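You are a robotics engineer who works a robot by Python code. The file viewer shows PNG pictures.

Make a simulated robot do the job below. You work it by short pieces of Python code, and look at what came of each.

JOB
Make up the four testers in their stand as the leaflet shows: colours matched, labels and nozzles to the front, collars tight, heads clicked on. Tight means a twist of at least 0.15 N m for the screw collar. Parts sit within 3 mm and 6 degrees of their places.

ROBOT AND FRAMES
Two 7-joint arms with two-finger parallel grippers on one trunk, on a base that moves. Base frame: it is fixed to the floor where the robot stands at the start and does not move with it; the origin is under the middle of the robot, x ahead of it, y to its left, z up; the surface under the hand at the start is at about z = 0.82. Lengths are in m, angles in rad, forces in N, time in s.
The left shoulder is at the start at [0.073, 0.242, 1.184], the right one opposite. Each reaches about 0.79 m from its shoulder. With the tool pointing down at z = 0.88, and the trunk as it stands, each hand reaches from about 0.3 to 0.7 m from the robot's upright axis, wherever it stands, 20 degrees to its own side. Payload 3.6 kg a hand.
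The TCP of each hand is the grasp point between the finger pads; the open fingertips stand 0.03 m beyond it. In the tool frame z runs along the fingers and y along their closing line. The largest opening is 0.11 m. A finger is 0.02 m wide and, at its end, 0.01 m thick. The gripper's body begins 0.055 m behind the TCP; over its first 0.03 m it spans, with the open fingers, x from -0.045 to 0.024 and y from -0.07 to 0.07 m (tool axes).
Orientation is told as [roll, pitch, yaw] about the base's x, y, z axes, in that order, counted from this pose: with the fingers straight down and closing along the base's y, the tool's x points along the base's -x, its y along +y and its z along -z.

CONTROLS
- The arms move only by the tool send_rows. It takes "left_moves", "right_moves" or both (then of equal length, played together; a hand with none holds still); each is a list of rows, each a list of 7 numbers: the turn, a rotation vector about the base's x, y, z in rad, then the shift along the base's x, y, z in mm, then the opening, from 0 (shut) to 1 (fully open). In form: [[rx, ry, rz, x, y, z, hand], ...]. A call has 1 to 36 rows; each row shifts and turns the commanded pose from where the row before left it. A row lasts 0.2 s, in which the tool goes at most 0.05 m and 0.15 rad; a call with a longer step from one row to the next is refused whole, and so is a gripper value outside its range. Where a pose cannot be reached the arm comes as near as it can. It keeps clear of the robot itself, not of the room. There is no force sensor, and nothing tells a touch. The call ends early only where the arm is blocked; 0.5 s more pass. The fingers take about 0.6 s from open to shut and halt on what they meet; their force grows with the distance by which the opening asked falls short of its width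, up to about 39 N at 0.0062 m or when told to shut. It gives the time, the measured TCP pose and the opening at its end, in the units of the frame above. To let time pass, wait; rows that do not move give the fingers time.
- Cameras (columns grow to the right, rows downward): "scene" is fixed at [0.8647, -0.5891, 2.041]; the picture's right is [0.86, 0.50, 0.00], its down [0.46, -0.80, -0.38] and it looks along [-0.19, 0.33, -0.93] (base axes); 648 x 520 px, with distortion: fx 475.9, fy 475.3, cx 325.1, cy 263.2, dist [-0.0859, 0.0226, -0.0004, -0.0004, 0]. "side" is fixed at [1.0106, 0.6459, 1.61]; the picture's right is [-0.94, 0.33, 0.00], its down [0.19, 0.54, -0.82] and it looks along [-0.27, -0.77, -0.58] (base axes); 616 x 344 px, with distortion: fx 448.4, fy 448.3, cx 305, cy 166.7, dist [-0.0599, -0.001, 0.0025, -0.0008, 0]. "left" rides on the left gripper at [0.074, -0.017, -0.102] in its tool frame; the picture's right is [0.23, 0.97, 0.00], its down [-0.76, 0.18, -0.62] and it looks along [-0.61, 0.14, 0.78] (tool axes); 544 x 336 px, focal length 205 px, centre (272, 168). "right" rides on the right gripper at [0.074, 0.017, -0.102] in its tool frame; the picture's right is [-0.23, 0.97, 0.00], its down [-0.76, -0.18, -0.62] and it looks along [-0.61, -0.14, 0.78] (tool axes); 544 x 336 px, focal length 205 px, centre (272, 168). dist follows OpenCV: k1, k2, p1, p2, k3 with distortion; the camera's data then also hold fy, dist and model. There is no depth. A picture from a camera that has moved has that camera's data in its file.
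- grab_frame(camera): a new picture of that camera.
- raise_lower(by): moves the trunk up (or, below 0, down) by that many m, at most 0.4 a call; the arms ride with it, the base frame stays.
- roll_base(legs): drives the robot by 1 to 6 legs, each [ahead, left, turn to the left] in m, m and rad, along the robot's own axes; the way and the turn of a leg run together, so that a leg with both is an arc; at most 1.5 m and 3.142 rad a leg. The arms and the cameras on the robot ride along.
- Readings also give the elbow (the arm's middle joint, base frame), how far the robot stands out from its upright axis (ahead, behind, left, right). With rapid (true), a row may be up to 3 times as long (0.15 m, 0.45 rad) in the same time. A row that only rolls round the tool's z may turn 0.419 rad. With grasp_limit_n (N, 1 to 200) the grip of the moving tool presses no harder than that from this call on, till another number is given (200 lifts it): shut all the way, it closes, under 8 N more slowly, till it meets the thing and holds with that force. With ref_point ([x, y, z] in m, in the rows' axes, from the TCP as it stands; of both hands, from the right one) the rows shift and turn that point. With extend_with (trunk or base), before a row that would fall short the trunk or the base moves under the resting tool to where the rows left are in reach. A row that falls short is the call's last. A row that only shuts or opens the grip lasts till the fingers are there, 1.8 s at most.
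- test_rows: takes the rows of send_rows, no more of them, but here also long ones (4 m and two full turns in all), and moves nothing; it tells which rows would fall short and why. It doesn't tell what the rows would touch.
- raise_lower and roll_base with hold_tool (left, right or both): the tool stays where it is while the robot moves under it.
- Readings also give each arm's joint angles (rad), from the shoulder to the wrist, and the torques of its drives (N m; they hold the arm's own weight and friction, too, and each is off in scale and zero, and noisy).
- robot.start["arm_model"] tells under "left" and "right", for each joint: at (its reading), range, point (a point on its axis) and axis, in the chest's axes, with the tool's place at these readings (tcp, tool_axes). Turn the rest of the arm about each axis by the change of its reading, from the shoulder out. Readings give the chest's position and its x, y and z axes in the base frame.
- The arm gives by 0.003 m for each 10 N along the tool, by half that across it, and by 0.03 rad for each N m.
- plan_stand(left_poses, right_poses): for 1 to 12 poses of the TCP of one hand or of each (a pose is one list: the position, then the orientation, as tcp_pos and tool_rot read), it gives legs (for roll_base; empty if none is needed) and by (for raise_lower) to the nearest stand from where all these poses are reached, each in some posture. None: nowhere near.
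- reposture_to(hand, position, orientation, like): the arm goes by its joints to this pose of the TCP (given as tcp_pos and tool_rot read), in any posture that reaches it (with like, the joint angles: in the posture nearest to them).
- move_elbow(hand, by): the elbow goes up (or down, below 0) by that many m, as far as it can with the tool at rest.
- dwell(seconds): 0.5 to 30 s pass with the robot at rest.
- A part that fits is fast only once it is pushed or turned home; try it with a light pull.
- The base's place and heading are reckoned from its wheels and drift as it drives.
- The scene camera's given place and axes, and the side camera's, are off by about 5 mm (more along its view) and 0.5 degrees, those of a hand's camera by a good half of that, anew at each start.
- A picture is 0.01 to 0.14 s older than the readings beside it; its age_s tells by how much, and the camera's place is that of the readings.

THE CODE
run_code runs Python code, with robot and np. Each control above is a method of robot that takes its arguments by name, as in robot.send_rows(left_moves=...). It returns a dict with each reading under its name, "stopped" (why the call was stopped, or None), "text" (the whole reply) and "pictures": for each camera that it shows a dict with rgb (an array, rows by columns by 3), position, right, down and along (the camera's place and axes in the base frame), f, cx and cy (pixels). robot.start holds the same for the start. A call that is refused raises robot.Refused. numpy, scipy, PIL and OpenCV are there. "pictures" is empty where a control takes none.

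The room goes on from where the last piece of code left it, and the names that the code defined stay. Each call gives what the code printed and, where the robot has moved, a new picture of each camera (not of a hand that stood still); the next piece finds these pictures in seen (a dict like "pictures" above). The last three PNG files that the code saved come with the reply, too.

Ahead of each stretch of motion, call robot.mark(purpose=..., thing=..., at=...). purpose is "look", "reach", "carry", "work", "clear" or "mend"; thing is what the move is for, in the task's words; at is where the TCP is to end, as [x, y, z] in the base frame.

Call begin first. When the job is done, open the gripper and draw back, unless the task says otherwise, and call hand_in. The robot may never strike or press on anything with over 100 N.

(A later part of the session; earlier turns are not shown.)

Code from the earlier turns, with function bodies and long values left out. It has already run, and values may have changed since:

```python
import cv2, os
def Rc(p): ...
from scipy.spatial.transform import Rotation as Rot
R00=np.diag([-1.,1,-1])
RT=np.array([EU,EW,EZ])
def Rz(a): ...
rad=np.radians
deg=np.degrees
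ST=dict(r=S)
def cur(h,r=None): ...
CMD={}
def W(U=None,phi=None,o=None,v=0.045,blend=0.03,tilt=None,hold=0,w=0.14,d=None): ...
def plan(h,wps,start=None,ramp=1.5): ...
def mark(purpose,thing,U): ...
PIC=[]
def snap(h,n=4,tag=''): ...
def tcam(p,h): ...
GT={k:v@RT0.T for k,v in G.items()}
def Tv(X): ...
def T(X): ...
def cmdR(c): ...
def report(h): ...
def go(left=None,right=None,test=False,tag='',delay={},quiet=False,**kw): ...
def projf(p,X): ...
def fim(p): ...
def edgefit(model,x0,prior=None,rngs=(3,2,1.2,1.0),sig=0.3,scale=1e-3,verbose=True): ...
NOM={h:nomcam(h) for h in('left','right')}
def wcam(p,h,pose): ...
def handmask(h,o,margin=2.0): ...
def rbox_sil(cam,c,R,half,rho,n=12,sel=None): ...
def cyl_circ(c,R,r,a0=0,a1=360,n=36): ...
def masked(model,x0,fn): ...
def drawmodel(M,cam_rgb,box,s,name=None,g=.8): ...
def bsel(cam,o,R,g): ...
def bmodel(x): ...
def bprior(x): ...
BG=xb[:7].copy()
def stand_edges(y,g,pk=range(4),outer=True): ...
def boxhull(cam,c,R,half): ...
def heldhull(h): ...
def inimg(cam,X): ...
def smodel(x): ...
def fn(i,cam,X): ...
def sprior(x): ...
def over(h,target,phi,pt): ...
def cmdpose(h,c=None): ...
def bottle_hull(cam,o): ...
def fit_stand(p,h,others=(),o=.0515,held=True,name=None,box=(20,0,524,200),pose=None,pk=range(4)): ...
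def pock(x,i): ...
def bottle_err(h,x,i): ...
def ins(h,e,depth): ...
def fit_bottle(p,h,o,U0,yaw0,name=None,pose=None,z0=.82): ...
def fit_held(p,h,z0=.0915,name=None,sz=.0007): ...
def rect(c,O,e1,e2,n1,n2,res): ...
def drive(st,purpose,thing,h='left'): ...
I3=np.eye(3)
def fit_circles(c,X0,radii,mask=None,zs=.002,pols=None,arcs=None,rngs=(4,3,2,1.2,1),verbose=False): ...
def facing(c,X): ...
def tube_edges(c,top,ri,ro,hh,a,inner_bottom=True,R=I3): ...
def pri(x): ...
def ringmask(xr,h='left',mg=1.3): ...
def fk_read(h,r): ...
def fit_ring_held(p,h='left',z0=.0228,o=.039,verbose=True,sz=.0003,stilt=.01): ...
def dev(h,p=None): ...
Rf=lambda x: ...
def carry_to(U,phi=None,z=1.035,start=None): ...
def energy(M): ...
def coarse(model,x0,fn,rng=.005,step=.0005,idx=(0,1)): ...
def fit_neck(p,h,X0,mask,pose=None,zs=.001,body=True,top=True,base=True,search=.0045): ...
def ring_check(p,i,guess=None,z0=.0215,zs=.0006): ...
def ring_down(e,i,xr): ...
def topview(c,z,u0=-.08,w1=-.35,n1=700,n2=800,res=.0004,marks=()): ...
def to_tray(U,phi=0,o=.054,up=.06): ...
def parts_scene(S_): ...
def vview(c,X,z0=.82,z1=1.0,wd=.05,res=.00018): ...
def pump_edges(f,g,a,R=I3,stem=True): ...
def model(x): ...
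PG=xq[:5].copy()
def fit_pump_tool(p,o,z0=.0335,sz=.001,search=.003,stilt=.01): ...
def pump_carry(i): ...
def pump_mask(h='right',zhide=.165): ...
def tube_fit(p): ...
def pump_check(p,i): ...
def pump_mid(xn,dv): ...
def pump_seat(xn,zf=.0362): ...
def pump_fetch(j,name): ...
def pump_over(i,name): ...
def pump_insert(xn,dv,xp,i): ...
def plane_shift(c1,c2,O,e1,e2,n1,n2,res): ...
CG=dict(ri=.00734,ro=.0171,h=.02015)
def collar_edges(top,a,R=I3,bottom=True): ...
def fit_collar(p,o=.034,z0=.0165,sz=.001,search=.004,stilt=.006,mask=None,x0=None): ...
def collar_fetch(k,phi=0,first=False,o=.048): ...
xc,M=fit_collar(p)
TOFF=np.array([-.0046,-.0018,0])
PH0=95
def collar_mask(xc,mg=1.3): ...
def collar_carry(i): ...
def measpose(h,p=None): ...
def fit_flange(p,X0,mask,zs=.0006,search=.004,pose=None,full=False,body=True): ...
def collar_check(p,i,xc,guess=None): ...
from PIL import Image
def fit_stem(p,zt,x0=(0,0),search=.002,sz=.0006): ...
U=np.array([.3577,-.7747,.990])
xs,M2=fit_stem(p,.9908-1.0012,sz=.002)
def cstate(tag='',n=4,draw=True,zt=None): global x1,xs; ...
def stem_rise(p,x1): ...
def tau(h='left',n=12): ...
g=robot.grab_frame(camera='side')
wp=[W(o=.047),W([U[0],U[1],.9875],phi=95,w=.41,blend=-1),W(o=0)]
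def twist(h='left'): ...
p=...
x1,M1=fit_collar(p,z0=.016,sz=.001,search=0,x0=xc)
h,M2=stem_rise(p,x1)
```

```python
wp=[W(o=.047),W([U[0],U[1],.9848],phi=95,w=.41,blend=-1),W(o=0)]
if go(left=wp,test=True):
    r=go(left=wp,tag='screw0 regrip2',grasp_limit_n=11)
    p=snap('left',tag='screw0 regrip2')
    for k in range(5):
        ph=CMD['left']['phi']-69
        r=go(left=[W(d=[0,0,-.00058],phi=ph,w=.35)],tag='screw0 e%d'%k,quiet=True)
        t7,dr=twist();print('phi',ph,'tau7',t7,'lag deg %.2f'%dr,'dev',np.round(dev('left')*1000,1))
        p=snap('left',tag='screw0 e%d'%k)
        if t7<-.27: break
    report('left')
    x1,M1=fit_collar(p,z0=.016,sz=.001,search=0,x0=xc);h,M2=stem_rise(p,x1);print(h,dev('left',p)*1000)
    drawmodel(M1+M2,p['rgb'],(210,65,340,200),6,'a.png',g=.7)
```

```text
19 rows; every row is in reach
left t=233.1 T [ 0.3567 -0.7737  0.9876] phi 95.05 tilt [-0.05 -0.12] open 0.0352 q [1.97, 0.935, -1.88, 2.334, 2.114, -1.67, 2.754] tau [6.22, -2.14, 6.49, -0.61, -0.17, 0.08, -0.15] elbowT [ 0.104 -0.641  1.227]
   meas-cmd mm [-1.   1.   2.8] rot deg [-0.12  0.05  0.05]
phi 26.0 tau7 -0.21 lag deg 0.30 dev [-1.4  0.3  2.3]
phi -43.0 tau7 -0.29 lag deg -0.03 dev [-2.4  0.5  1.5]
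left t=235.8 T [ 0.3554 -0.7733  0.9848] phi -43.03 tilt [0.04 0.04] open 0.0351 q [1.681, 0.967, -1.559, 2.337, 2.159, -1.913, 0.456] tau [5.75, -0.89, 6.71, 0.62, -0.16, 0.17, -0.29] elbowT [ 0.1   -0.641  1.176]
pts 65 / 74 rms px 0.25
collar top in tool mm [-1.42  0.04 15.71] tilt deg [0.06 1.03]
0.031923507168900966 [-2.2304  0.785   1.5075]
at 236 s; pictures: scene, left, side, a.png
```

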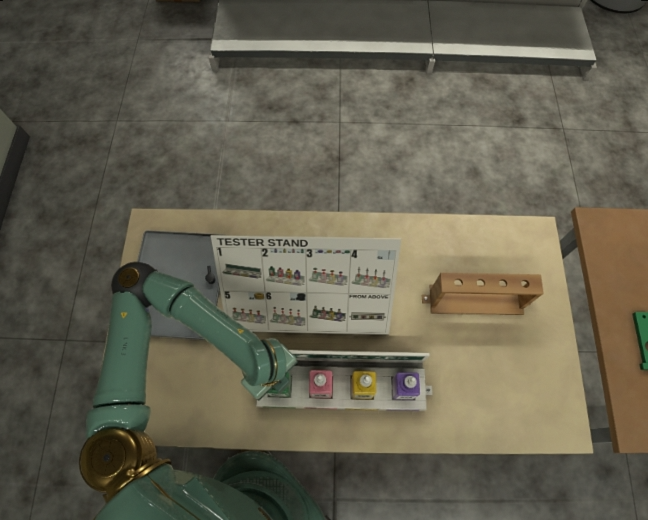

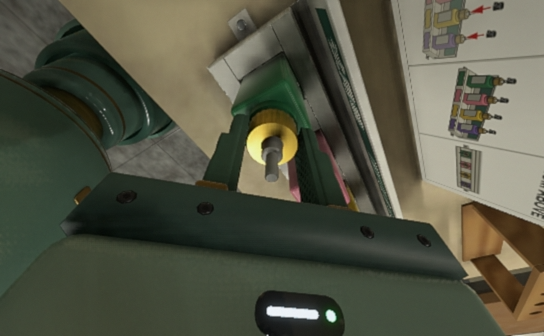

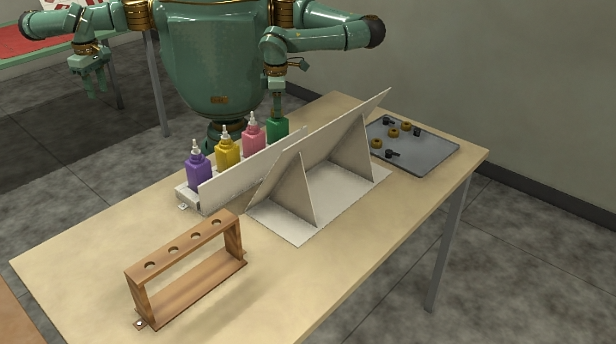

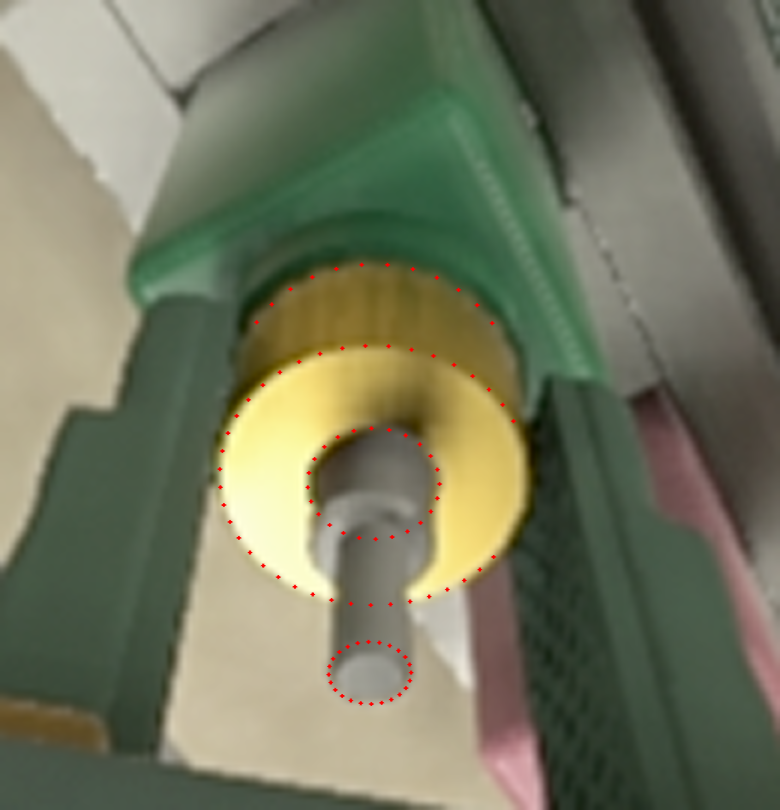

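```python
ph=CMD['left']['phi']-15
r=go(left=[W(o=0,hold=2),W(phi=ph,w=.09)],tag='tight0 a',grasp_limit_n=24)
t7,dr=twist();print('phi',ph,'tau7',t7,'lag deg %.2f'%dr,'dev',np.round(dev('left')*1000,1))
p=snap('left',tag='tight0 a')
x1,M1=fit_collar(p,z0=.016,sz=.001,search=0,x0=x1);h,M2=stem_rise(p,x1);print(h,dev('left',p)*1000)
def knurl(p,x,z=(.004,.014)):
    c=tcam(p,'left');a=np.arange(-70,50,.5);g=p['rgb'].astype(np.float32).sum(2);out=[]
    for zz in np.linspace(*z,12):
        X=np.c_[x[0]+CG['ro']*np.cos(rad(a)),x[1]+CG['ro']*np.sin(rad(a)),np.full(len(a),x[2]+zz)];uv=projf(c,X).astype(np.float32)-.5
        out.append(cv2.remap(g,uv[None,:,0],uv[None,:,1],cv2.INTER_CUBIC)[0])
    s=np.mean(out,0);from scipy.ndimage import gaussian_filter1d as gf
    return a,s/gf(s,16)-1
rows=[]
for e in PIC[-8:]:
    xx,_=fit_collar(e['p'],z0=.016,sz=.0005,search=.002,x0=xc);a,s=knurl(e['p'],xx);rows.append(np.tile(np.clip(128+s*1500,0,255),(20,1)));print(e['tag'])
Image.fromarray(cv2.resize(np.vstack(rows).astype(np.uint8),None,fx=4,fy=3,interpolation=cv2.INTER_NEAREST)).save('b.png')
drawmodel(M1+M2,p['rgb'],(210,65,340,200),6,'a.png',g=.7)
```

```text
left t=237.4 T [ 0.3556 -0.773   0.9847] phi -57.18 tilt [ 0.14 -0.11] open 0.035 q [1.649, 0.967, -1.522, 2.337, 2.164, -1.936, 0.216] tau [5.27, -1.26, 6.16, 1.5, 0.2, 0.24, -0.65] elbowT [ 0.101 -0.64   1.17 ]
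   meas-cmd mm [-2.1  1.7  1.1] rot deg [-0.11 -0.14  0.82]
phi -58.0 tau7 -0.65 lag deg 0.82 dev [-1.9  0.6  1.6]
pts 65 / 74 rms px 0.26
collar top in tool mm [-1.78  0.03 15.77] tilt deg [-0.01  1.  ]
0.03196626576619711 [-1.8202  0.809   1.5124]
pts 63 / 73 rms px 0.30
collar top in tool mm [ 0.14 -0.03 15.81] tilt deg [0.12 1.08]
screw0 regrip
pts 60 / 73 rms px 0.32
collar top in tool mm [ 0.34 -0.03 15.54] tilt deg [0.24 0.95]
screw0 d0
pts 51 / 74 rms px 0.30
collar top in tool mm [ 0.02 -0.47 16.38] tilt deg [-0.17  0.67]
screw0 d1
pts 60 / 73 rms px 0.32
collar top in tool mm [ 0.16 -0.12 16.05] tilt deg [0.15 0.7 ]
screw0 d2
pts 63 / 74 rms px 0.28
collar top in tool mm [-0.5  -0.06 16.02] tilt deg [0.13 0.91]
screw0 regrip2
pts 57 / 74 rms px 0.30
collar top in tool mm [-0.88 -0.04 16.07] tilt deg [0.2  0.85]
screw0 e0
pts 65 / 74 rms px 0.25
collar top in tool mm [-1.46  0.04 15.78] tilt deg [0.05 1.02]
screw0 e1
pts 65 / 74 rms px 0.26
collar top in tool mm [-1.81  0.04 15.82] tilt deg [-0.01  0.99]
tight0 a
at 237 s; pictures: scene, left, side, b.png, a.png
```

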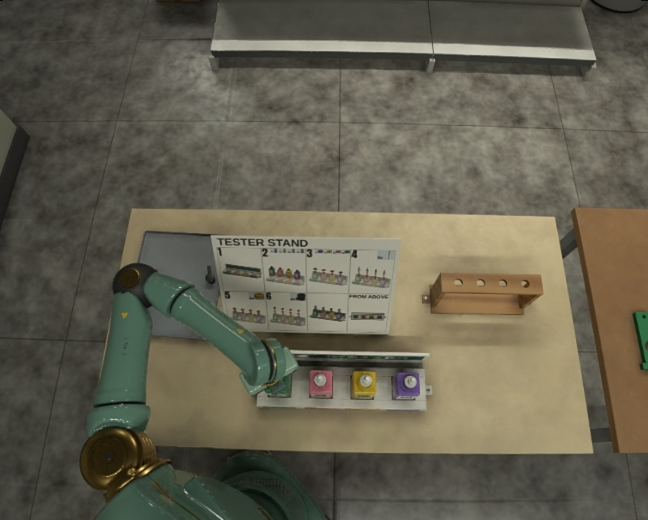

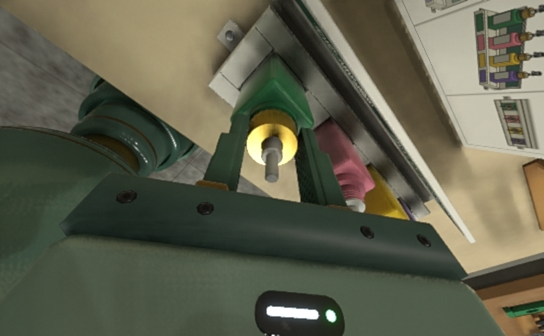

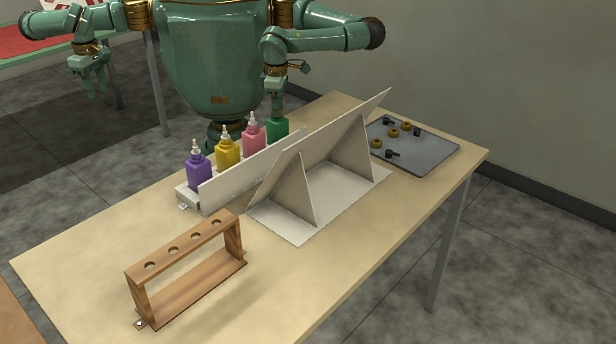

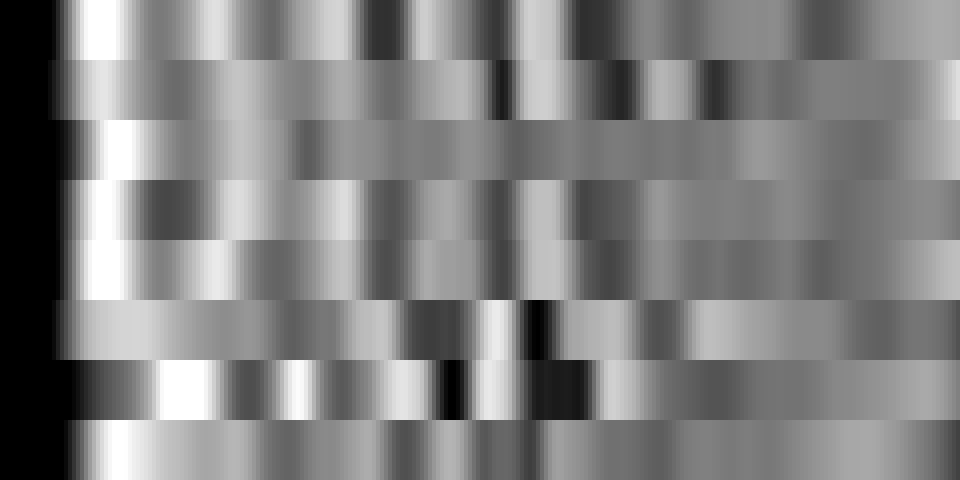

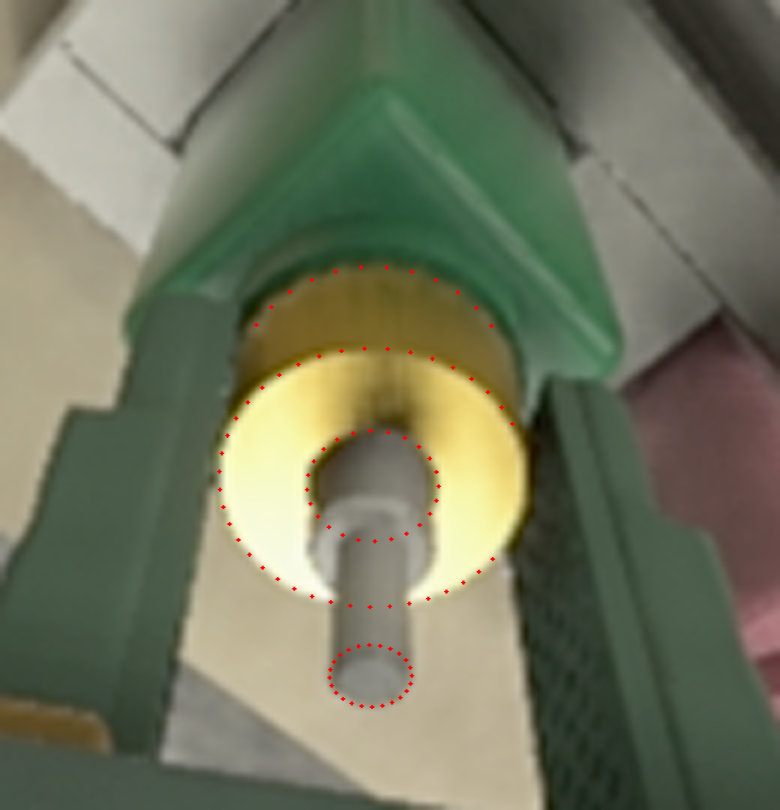

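```python
def fit_body(e,xcol,dz=0.0,draw='a.png',rc=None):
    p=e['p'];t,R=cur('left',e['r']);R=RT@Rot.from_matrix([R,Rc(p).T@NOM['left'][1]]).mean().as_matrix();t=e['cmd']['U'].copy()
    c=wcam(p,'left',(t,R));top=t+R@xcol[:3];o0=top-[0,0,BG[4]+.0025+.003+dz]
    hm_=handmask('left',.0375);cm=collar_mask(xcol);sel=bsel(c,o0,I3,BG)
    def model(x):
        Rm=Rot.from_rotvec([x[4],x[5],0]).as_matrix()@Rz(x[3]);cen=top+[x[0],x[1],x[2]]-Rm[:,2]*(top[2]-o0[2]-BG[2]/2)
        return [(c,ed) for ed in rbox_sil(c,cen,Rm,[BG[0]/2,BG[1]/2,BG[2]/2],BG[3],sel=sel,n=16)]
    def fn(i,cam,X):
        uv=projf(cam,X);return hm_(uv)&cm(uv)&inimg(cam,X)&(X[:,2]>.856)
    best=max(np.arange(-8,8.1,.5),key=lambda y:energy(masked(model,np.zeros(6),fn)(np.array([0,0,0,rad(y),0,0]))))
    x0=np.array([0,0,0,rad(best),0,0]);m=masked(model,x0,fn)
    x,s=edgefit(m,x0,lambda x:np.r_[x[0]/.0003,x[1]/.0003,x[2]/.001,x[4:6]/.012],rngs=(2,1.5,1.2))
    print(e['tag'],'yaw %.1f +- %.1f'%(deg(x[3]),deg(s[3])),'tilt',np.round(deg(x[4:6]),1),'off',np.round(x[:3]*1000,1))
    return x,drawmodel(m(x),p['rgb'],(210,35,340,170),4,None,g=.7)
ims=[]
for e in PIC[-4:]:
    xx,_=fit_collar(e['p'],z0=.016,sz=.0005,search=.002,x0=xc);x,im=fit_body(e,xx);ims.append(im)
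Image.fromarray(np.vstack([np.hstack(ims[:2]),np.hstack(ims[2:])])).save('a.png')
```

```text
pts 63 / 74 rms px 0.28
collar top in tool mm [-0.5  -0.06 16.02] tilt deg [0.13 0.91]
pts 19 / 22 rms px 0.07
screw0 regrip2 yaw -0.3 +- 0.8 tilt [-0.  -0.4] off [ 0.2  0.1 -0.3]
pts 57 / 74 rms px 0.30
collar top in tool mm [-0.88 -0.04 16.07] tilt deg [0.2  0.85]
pts 18 / 20 rms px 0.14
screw0 e0 yaw 0.4 +- 2.0 tilt [-0.5  0.1] off [-0.1 -0.   0. ]
pts 65 / 74 rms px 0.25
collar top in tool mm [-1.46  0.04 15.78] tilt deg [0.05 1.02]
pts 22 / 24 rms px 0.18
screw0 e1 yaw -2.8 +- 1.4 tilt [0.5 0.1] off [0.3 0.1 0. ]
pts 65 / 74 rms px 0.26
collar top in tool mm [-1.81  0.04 15.82] tilt deg [-0.01  0.99]
pts 21 / 21 rms px 0.14
tight0 a yaw -1.2 +- 1.7 tilt [ 0.3 -0.1] off [ 0.1 -0.  -0. ]
at 237 s; pictures: a.png
```

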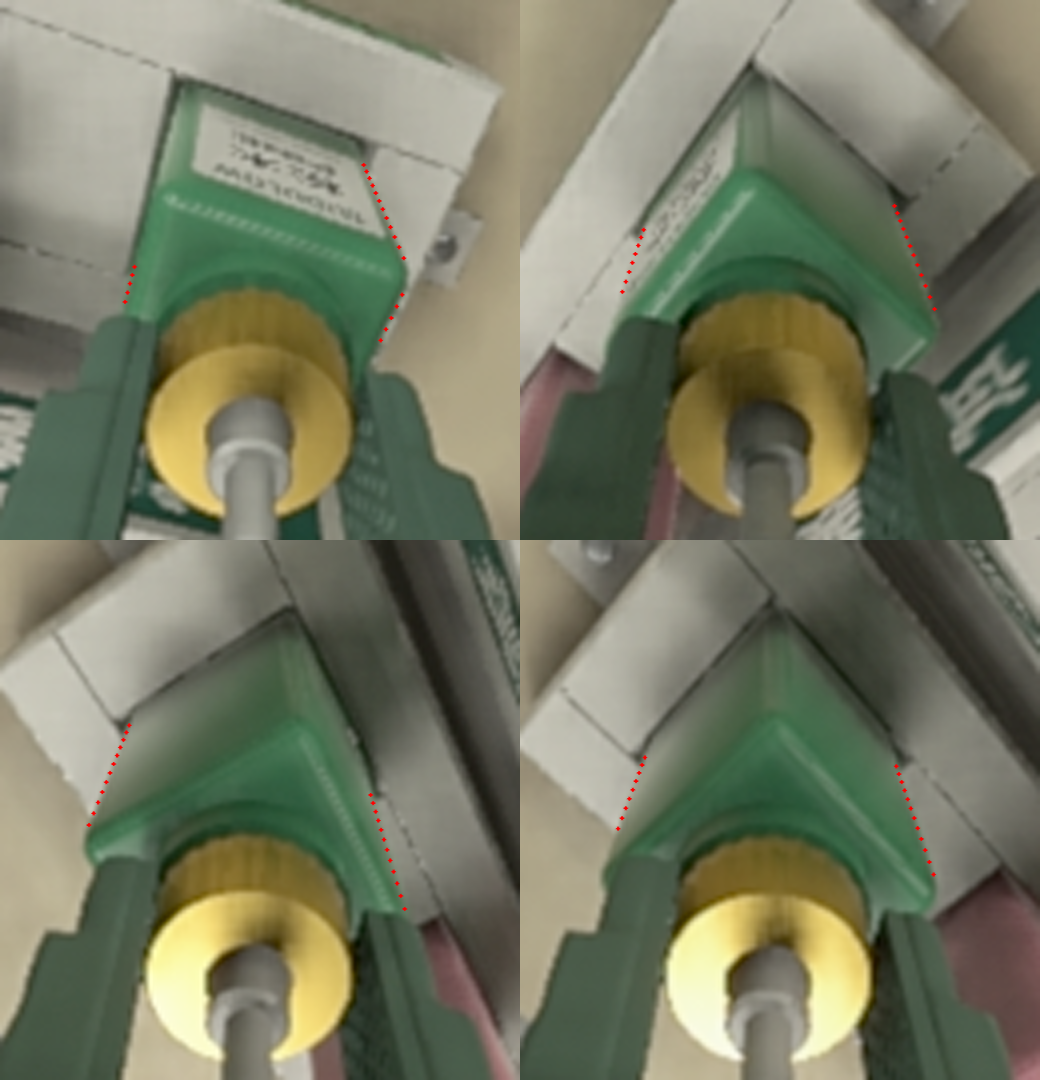

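```python
DEVP=np.array([-.0007,.0007,.0005])
def release(o=.048,back=2.5,thing='screw collar'):
    s=CMD['left']['U'];mark('clear',thing,[s[0],s[1],1.055])
    return [W(phi=CMD['left']['phi']+back,w=.05,blend=-1),W(o=o)]
def collar_reach(k,phi=0,o=.048,pre=[]):
    s=CMD['left']['U'];f0=CMD['left']['phi'];Ug=np.r_[GT[k][:2]+TOFF[:2]-DEVP[:2],.860]
    wp=[W([s[0],s[1],1.06],blend=.015),W([.28,-.69,1.055],(f0+2*phi)/3,o,blend=.05),W([min(Ug[0]+.03,.11),min(-.64,Ug[1]-.02),.99],phi,o,blend=.06),W([Ug[0],Ug[1],.92],blend=.02),W([Ug[0],Ug[1],.888],v=.014,blend=-1)]
    if not go(left=pre+wp,test=True): return None
    if pre: go(left=pre,tag='release',quiet=True)
    mark('reach','screw collar',Ug);go(left=wp,tag='over '+k)
    p=snap('left',tag='over '+k);dv=dev('left',p)
    x,M=fit_collar(p,o=o,z0=.888+dv[2]-.8437,sz=.001,search=.006);drawmodel(M,p['rgb'],(200,50,345,175),6,'a.png')
    t,R=measpose('left',p);X=t+dv+R@x[:3];print('dev',np.round(dv*1000,1),'collar at',X,'vs GT',np.round((X[:2]-GT[k][:2])*1000,1));return X
print(TOFF,GT['collar_b'])
X=collar_reach('collar_b',0,pre=release())
```

```text
[-0.0046 -0.0018  0.    ] [ 0.1294 -0.5583  0.8422]
19 rows; every row is in reach
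left t=242.0 T [ 0.1243 -0.56    0.8885] phi 0.23 tilt [0.06 0.17] open 0.0478 q [1.709, 1.662, -1.89, 1.88, 1.897, -1.489, -0.112] tau [2.15, -1.47, 7.77, 0.18, -0.19, 0.23, -0.13] elbowT [-0.095 -0.728  1.168]
   meas-cmd mm [-1.1  0.8  0.5] rot deg [ 0.17 -0.06  0.23]
pts 79 / 81 rms px 0.27
collar top in tool mm [-1.25  0.44 45.28] tilt deg [0.2  1.04]
dev [-2.2  0.3  0.7] collar at [ 0.1245 -0.5599  0.8434] vs GT [-4.8 -1.6]
at 242 s; pictures: scene, left, side, a.png
```

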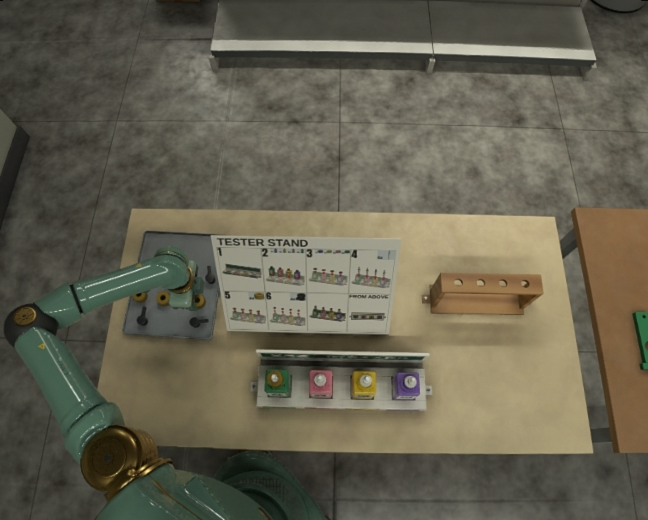

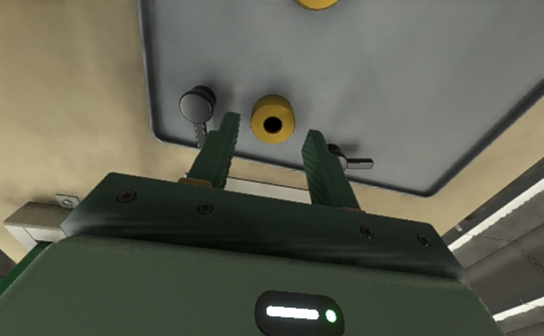

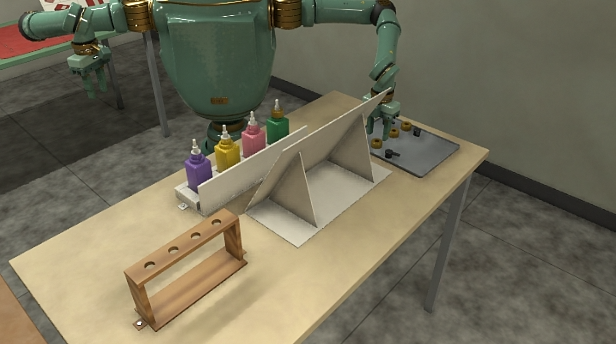

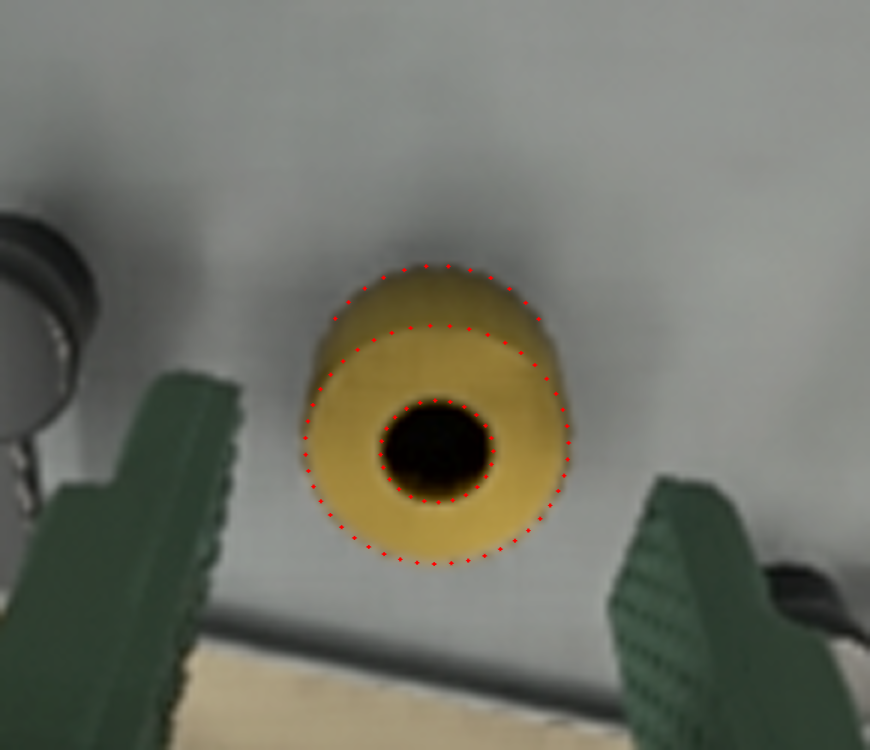

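```python
DEVP=np.array([-.0012,.0007,.0008])
FT=[np.array(a) for a in[(.3563,-.7740),(.4565,-.7722),(.5565,-.7716),(.6558,-.7724)]]
def collar_grip(X):
    global xc
    Ug=np.r_[X[:2]-DEVP[:2],.860];mark('reach','screw collar',Ug)
    go(left=[W(Ug,v=.012,blend=-1),W(o=0)],tag='grip collar',grasp_limit_n=18)
    p=snap('left',tag='grip collar');print(dev('left',p)*1000);xc,M=fit_collar(p,z0=.0168,sz=.0006);drawmodel(M,p['rgb'],(220,90,325,185),5,'b.png')
    return .031<ST['r']['left_opening']<.037 and np.hypot(*xc[:2])<.002
def collar_carry(i,zc=1.007):
    global x1,xs
    s=CMD['left']['U'];f0=CMD['left']['phi'];off=(Rz(rad(PH0))@R00@xc[:3])[:2];U=np.r_[FT[i]-DEVP[:2]-off,zc]
    wp=[W([s[0],s[1],.905],blend=.025),W([min(s[0]+.04,.11),min(-.645,s[1]-.02),1.0],f0+(PH0-f0)*.15,blend=.06),W([.28,-.69,1.062],f0+(PH0-f0)*.7,blend=.05),W([U[0],U[1],1.064],PH0,blend=.012),W([U[0],U[1],1.04],v=.012,blend=.005),W(U,v=.008,blend=-1)]
    if not go(left=wp,test=True): return None
    mark('carry','screw collar',[U[0],U[1],.99]);go(left=wp,tag='collar over %d'%i)
    p=snap('left',tag='collar over %d'%i);dv=dev('left',p)
    x1,M1=fit_collar(p,z0=xc[2],sz=.0004,search=0,x0=xc);xs,M2=fit_stem(p,zc+dv[2]-1.0012,search=.003,sz=.0004)
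    drawmodel(M1+M2,p['rgb'],(220,65,330,185),6,'a.png',g=.7)
    e=(measpose('left',p)[1]@np.r_[xs[:2]-x1[:2],0])[:2];print('dev',np.round(dv*1000,1),'stem - collar (u,w) mm',np.round(e*1000,2));return e
if collar_grip(X): e=collar_carry(1)
```

```text
left t=244.7 T [ 0.1224 -0.5604  0.8617] phi 0.17 tilt [-0.06 -0.06] open 0.035 q [1.658, 1.627, -1.929, 1.843, 1.845, -1.379, -0.147] tau [2.94, -0.79, 7.65, -0.18, -0.1, 0.12, -0.05] elbowT [-0.087 -0.72   1.166]
   meas-cmd mm [-3.4  0.2  1.7] rot deg [-0.06  0.06  0.17]
[-3.1485  0.0204  2.2949]
pts 67 / 73 rms px 0.24
collar top in tool mm [-1.45 -0.04 18.46] tilt deg [0.12 1.1 ]
22 rows; every row is in reach
left t=249.3 T [ 0.4557 -0.7734  1.0089] phi 94.88 tilt [-0.36  0.14] open 0.035 q [1.81, 0.651, -1.618, 1.993, 2.241, -1.883, 2.819] tau [8.66, -1.06, 8.24, -0.53, -0.18, 0.25, -0.14] elbowT [ 0.198 -0.647  1.205]
   meas-cmd mm [-2.1  1.   1.9] rot deg [ 0.14  0.36 -0.12]
pts 69 / 75 rms px 0.20
collar top in tool mm [-1.85  0.02 19.06] tilt deg [-0.07  0.7 ]
pts 34 / 34 rms px 0.27
stem top in tool mm [-0.61 -0.22  8.06] prior z 7.9 sd [0.26 0.08 0.38]
dev [-1.5  1.   2.1] stem - collar (u,w) mm [ 0.35 -1.22]
at 249 s; pictures: scene, left, side, b.png, a.png
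```

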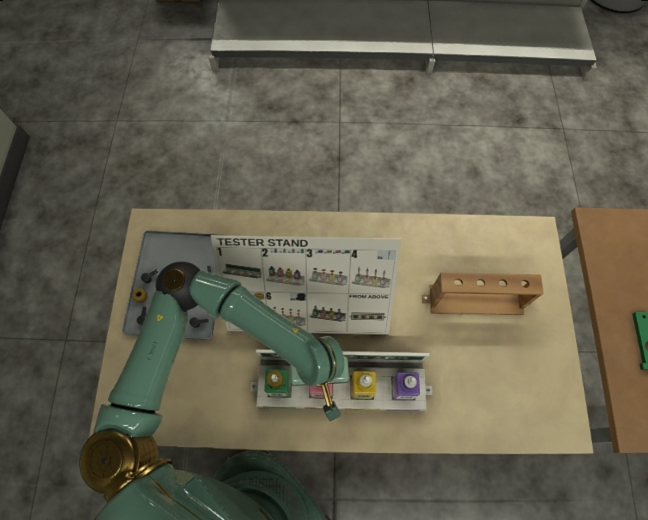

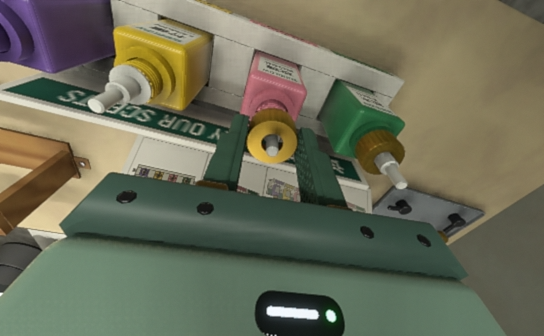

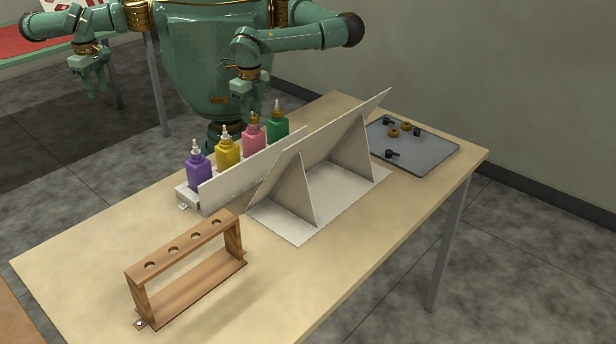

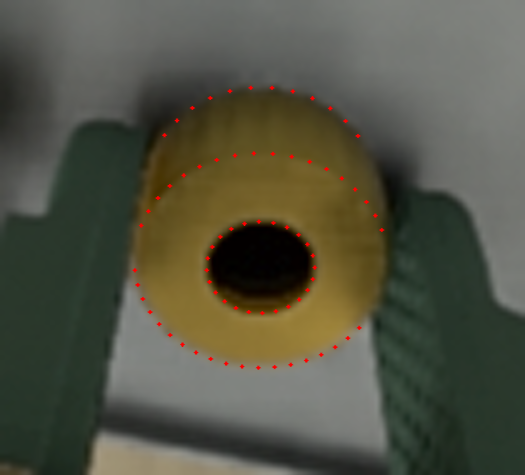

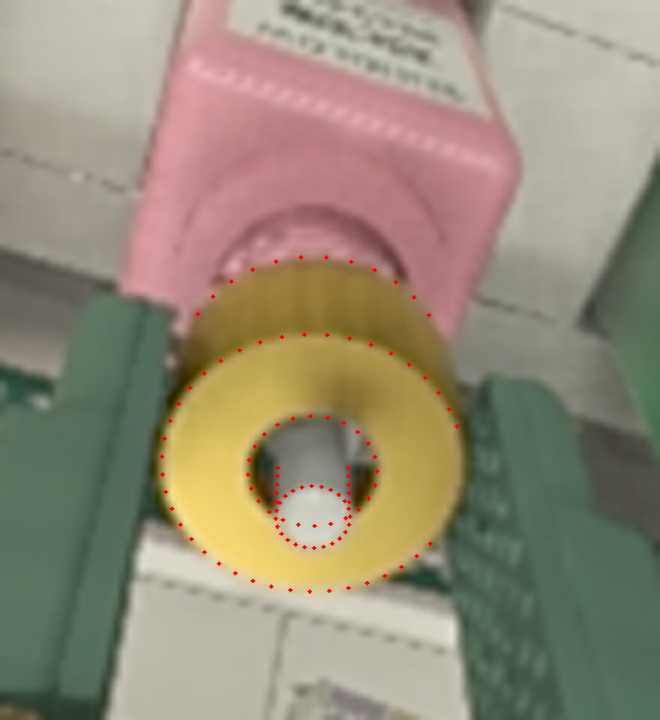

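```python
def collar_down(e):
    s=CMD['left']['U'];zo=(xc[2]+x1[2])/2;U=np.r_[s[:2]+e,.9735+zo]
    mark('carry','screw collar',U)
    go(left=[W([U[0],U[1],s[2]-.002],v=.003,blend=.001),W(U,v=.005,blend=-1)],tag='collar down')
    p=snap('left',tag='collar down');dv=dev('left',p);x,M1=fit_collar(p,z0=zo,sz=.0004,search=0,x0=x1);h,M2=stem_rise(p,x)
    print('dev',np.round(dv*1000,1),'stem rise %.1f'%(h*1000));drawmodel(M1+M2,p['rgb'],(210,65,340,200),6,'a.png',g=.7);return x,h
x2,h=collar_down(e*.85)
```

```text
left t=250.4 T [ 0.4576 -0.7737  0.9944] phi 94.88 tilt [-0.06  0.05] open 0.035 q [1.777, 0.651, -1.625, 2.0, 2.194, -1.859, 2.815] tau [7.06, -0.83, 6.61, -0.58, -0.28, 0.23, -0.12] elbowT [ 0.198 -0.642  1.193]
   meas-cmd mm [-0.4  1.7  2.1] rot deg [ 0.05  0.06 -0.12]
pts 70 / 75 rms px 0.28
collar top in tool mm [-1.96 -0.07 19.09] tilt deg [0.09 0.4 ]
dev [-1.1  0.8  1.9] stem rise 25.3
at 250 s; pictures: scene, left, side, a.png
```

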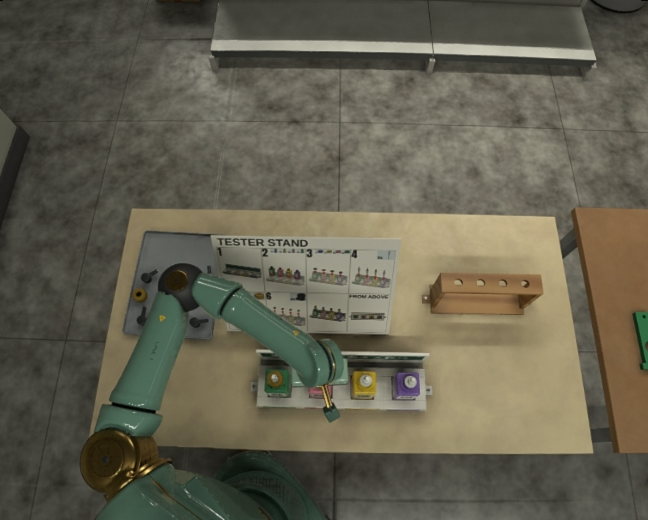

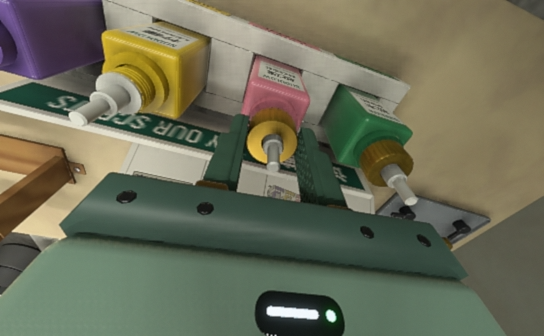

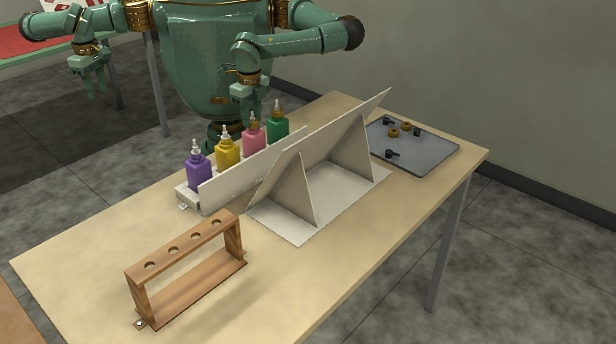

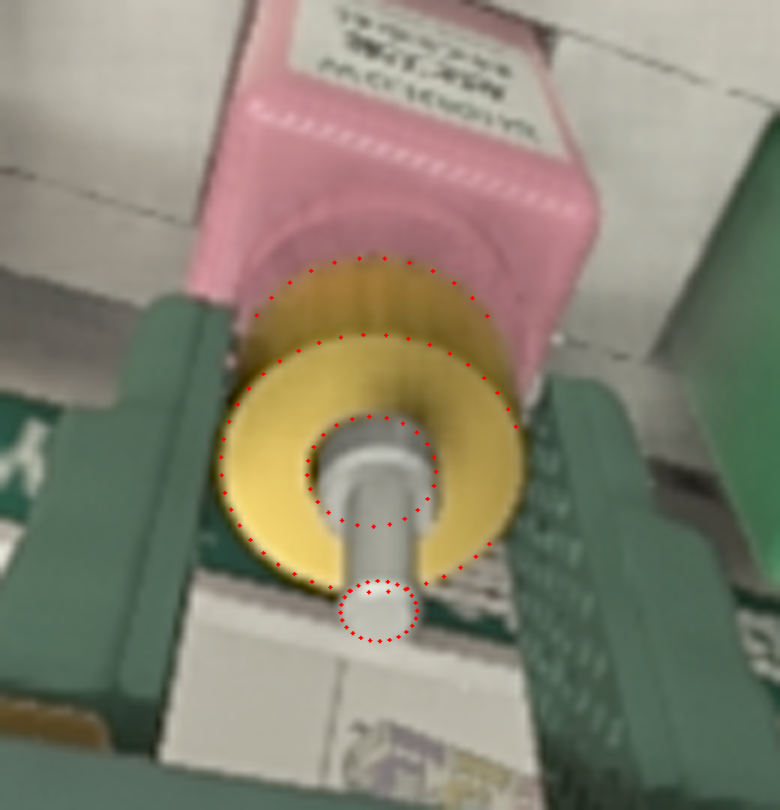

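```python
PITCH=.0031
def eoff(ph,ecc): return (Rz(rad(ph))@R00@np.r_[ecc[:2],0])[:2]
def stroke(dphi,ecc=(0,0),w=.4,dz=None,tag='stroke',**kw):
    c=CMD['left'];dz=-PITCH*dphi/360 if dz is None else dz
    xs_=plan('left',[W(d=[0,0,dz],phi=c['phi']-dphi,w=w)])
    for x in xs_: x[:2]+=eoff(c['phi'],ecc)-eoff(deg(x[3]),ecc)
    try: return go(left=xs_,tag=tag,quiet=True,**kw)
    except robot.Refused as ex:
        print('refused:',str(ex)[:150]);return go(left=xs_,tag=tag,quiet=True,rapid=True,**kw)
def cinfo(tag,z0,sz=.0005,x0=None,draw=True):
    p=snap('left',tag=tag);dv=dev('left',p);x,M1=fit_collar(p,z0=z0,sz=sz,search=.002,x0=x0 if x0 is not None else [0,0,z0,0,.015]);h,M2=stem_rise(p,x);t7,dr=twist()
    print(tag,'phi %.0f'%CMD['left']['phi'],'dev',np.round(dv*1000,1),'stem rise %.1f'%(h*1000),'tau7',t7,'lag %.2f'%dr,'j7',ST['r']['left_joint angles'][6],'elbow',np.round(T(ST['r']['left_elbow']),3))
    if draw: drawmodel(M1+M2,p['rgb'],(210,65,340,200),6,'a.png',g=.7)
    return x,h
ecc=(x2[:2]+xc[:2])/2;AX=CMD['left']['U'][:2]+eoff(CMD['left']['phi'],ecc);print(AX,FT[1]-DEVP[:2])
mark('work','screw collar',np.r_[AX,.984])
stroke(340,ecc,dz=-.0034,tag='screw1 a',grasp_limit_n=16)
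x3,h=cinfo('screw1 a',x2[2],x0=x2)
```

```text
[ 0.458  -0.7737] [ 0.4577 -0.7729]
pts 62 / 75 rms px 0.31
collar top in tool mm [-1.76 -0.05 19.06] tilt deg [ 0.13 -0.1 ]
screw1 a phi -245 dev [-1.9  0.1  2.1] stem rise 29.1 tau7 -0.11 lag 0.11 j7 -2.712 elbow [ 0.211 -0.668  1.079]
at 254 s; pictures: scene, left, side, a.png
```

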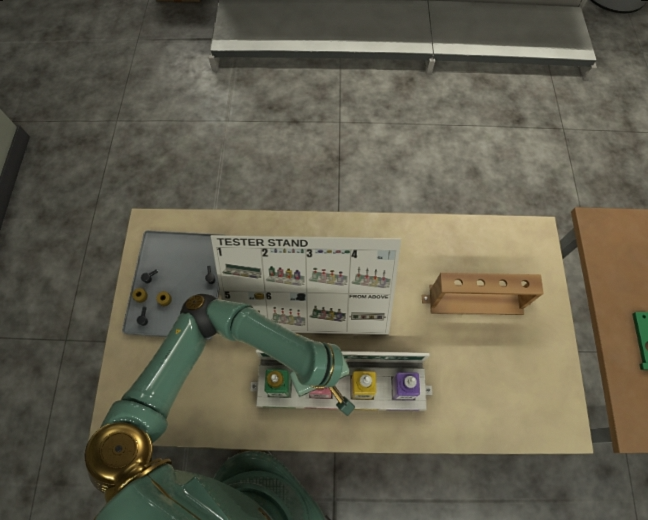

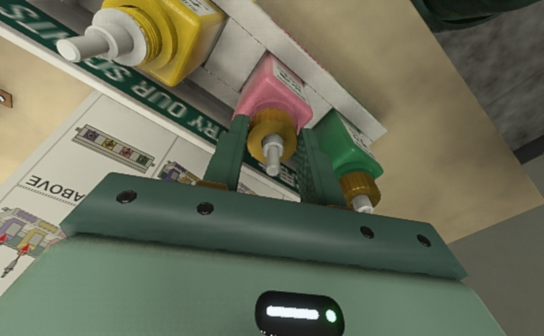

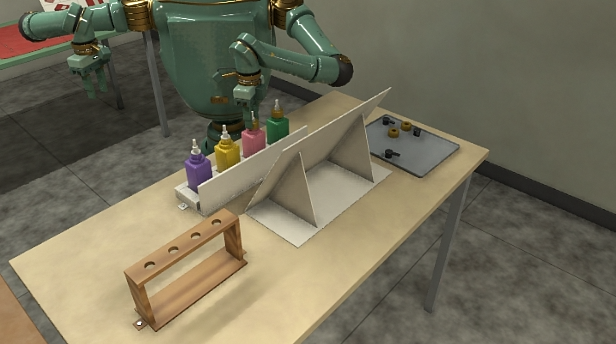

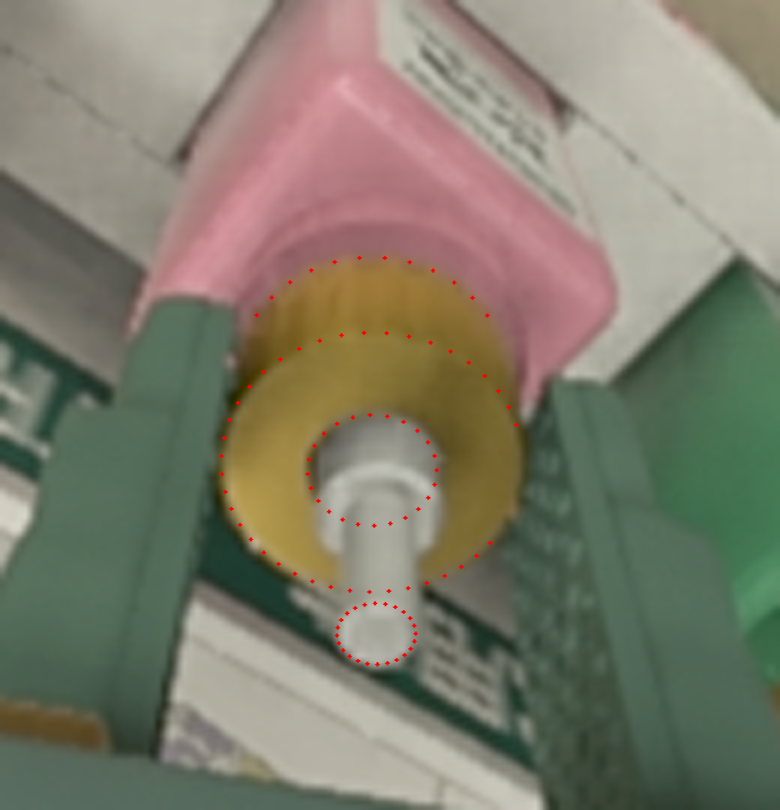

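```python
def regrip(z,ph=95,force=16):
    wp=[W(o=.047),W([AX[0],AX[1],z],phi=ph,w=.41,blend=-1),W(o=0)]
    try: go(left=wp,tag='regrip',grasp_limit_n=force,quiet=True)
    except robot.Refused as ex:
        print('refused:',str(ex)[:150]);raise
AX=np.array([.4578,-.7731])
regrip(.9872)
x3,h=cinfo('screw1 regrip',.0165,sz=.001)
stroke(335,x3[:2]*0,tag='screw1 b')
x3,h=cinfo('screw1 b',x3[2],x0=x3)
```

```text
pts 65 / 73 rms px 0.27
collar top in tool mm [ 0.21 -0.07 16.34] tilt deg [0.06 0.62]
screw1 regrip phi 95 dev [-1.   0.1  2.7] stem rise 28.1 tau7 -0.09 lag -0.12 j7 2.573 elbow [ 0.207 -0.662  1.281]
pts 54 / 74 rms px 0.32
collar top in tool mm [ 0.64 -0.06 16.19] tilt deg [ 0.06 -0.41]
screw1 b phi -240 dev [-1.6  1.7  2. ] stem rise 31.7 tau7 -0.15 lag -0.25 j7 -2.7 elbow [ 0.204 -0.663  1.081]
at 263 s; pictures: scene, left, side, a.png
```

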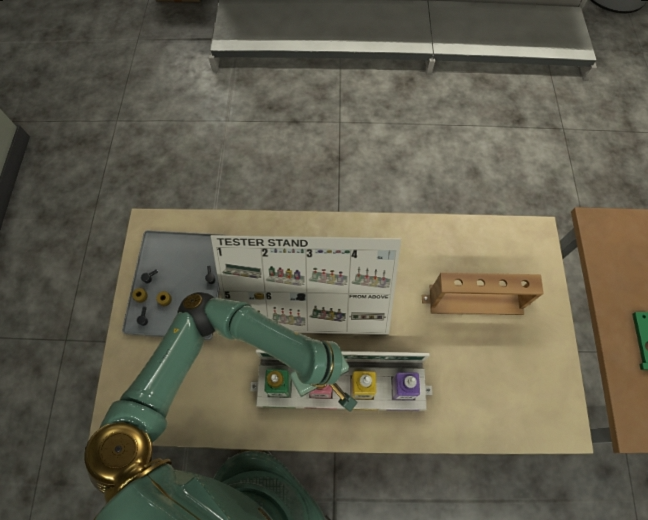

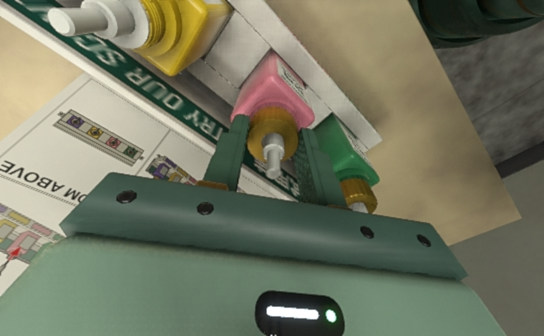

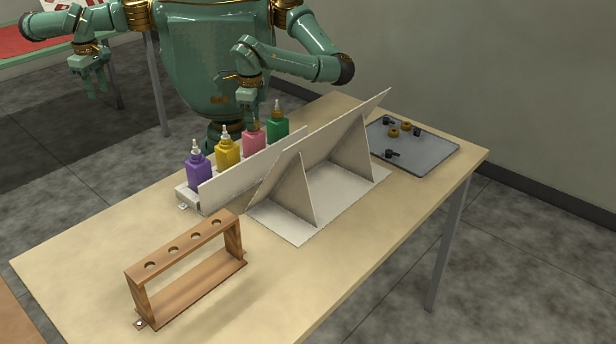

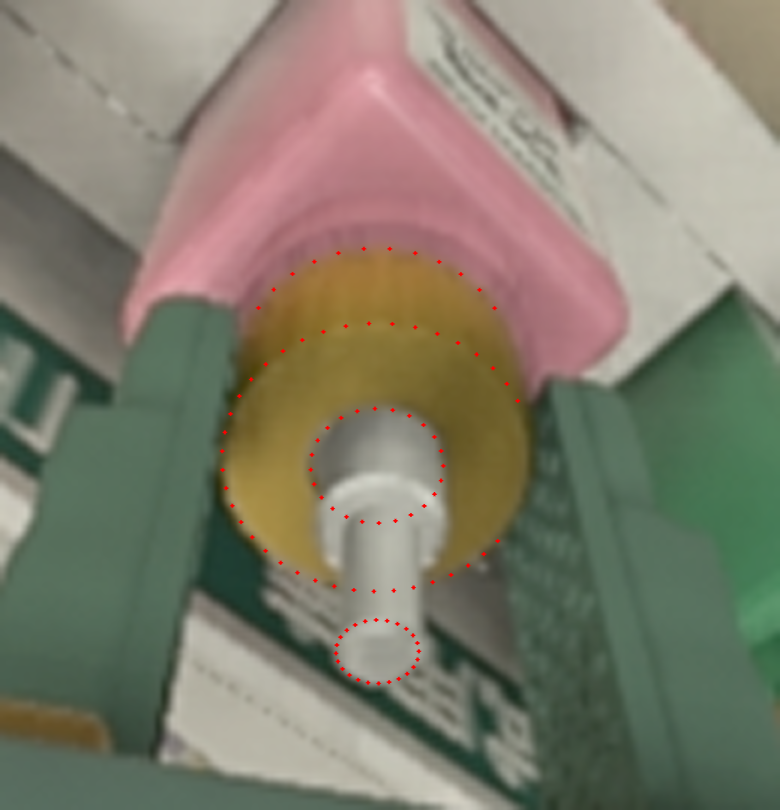

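```python
def tighten(tag,first=120,step=28,maxn=6):
    stroke(first,w=.35,tag=tag);t7,dr=twist();print('phi %.0f'%CMD['left']['phi'],'tau7',t7,'lag %.2f'%dr)
    for k in range(maxn):
        if t7<-.46: break
        stroke(step if t7>-.26 else 14,w=.2 if t7>-.26 else .1,dz=None if t7>-.26 else 0,tag=tag);t7,dr=twist();print('phi %.0f'%CMD['left']['phi'],'tau7',t7,'lag %.2f'%dr)
    return t7
regrip(.9845,ph=50,force=21)
t7=tighten('tight1')
x3,h=cinfo('tight1',.016,sz=.001)
```

```text
phi -70 tau7 -0.49 lag 0.44
pts 65 / 73 rms px 0.24
collar top in tool mm [ 0.31  0.01 16.24] tilt deg [-0.01  0.66]
tight1 phi -70 dev [-1.   0.5  2. ] stem rise 31.0 tau7 -0.49 lag 0.44 j7 -0.054 elbow [ 0.196 -0.643  1.185]
at 270 s; pictures: scene, left, side, a.png
```

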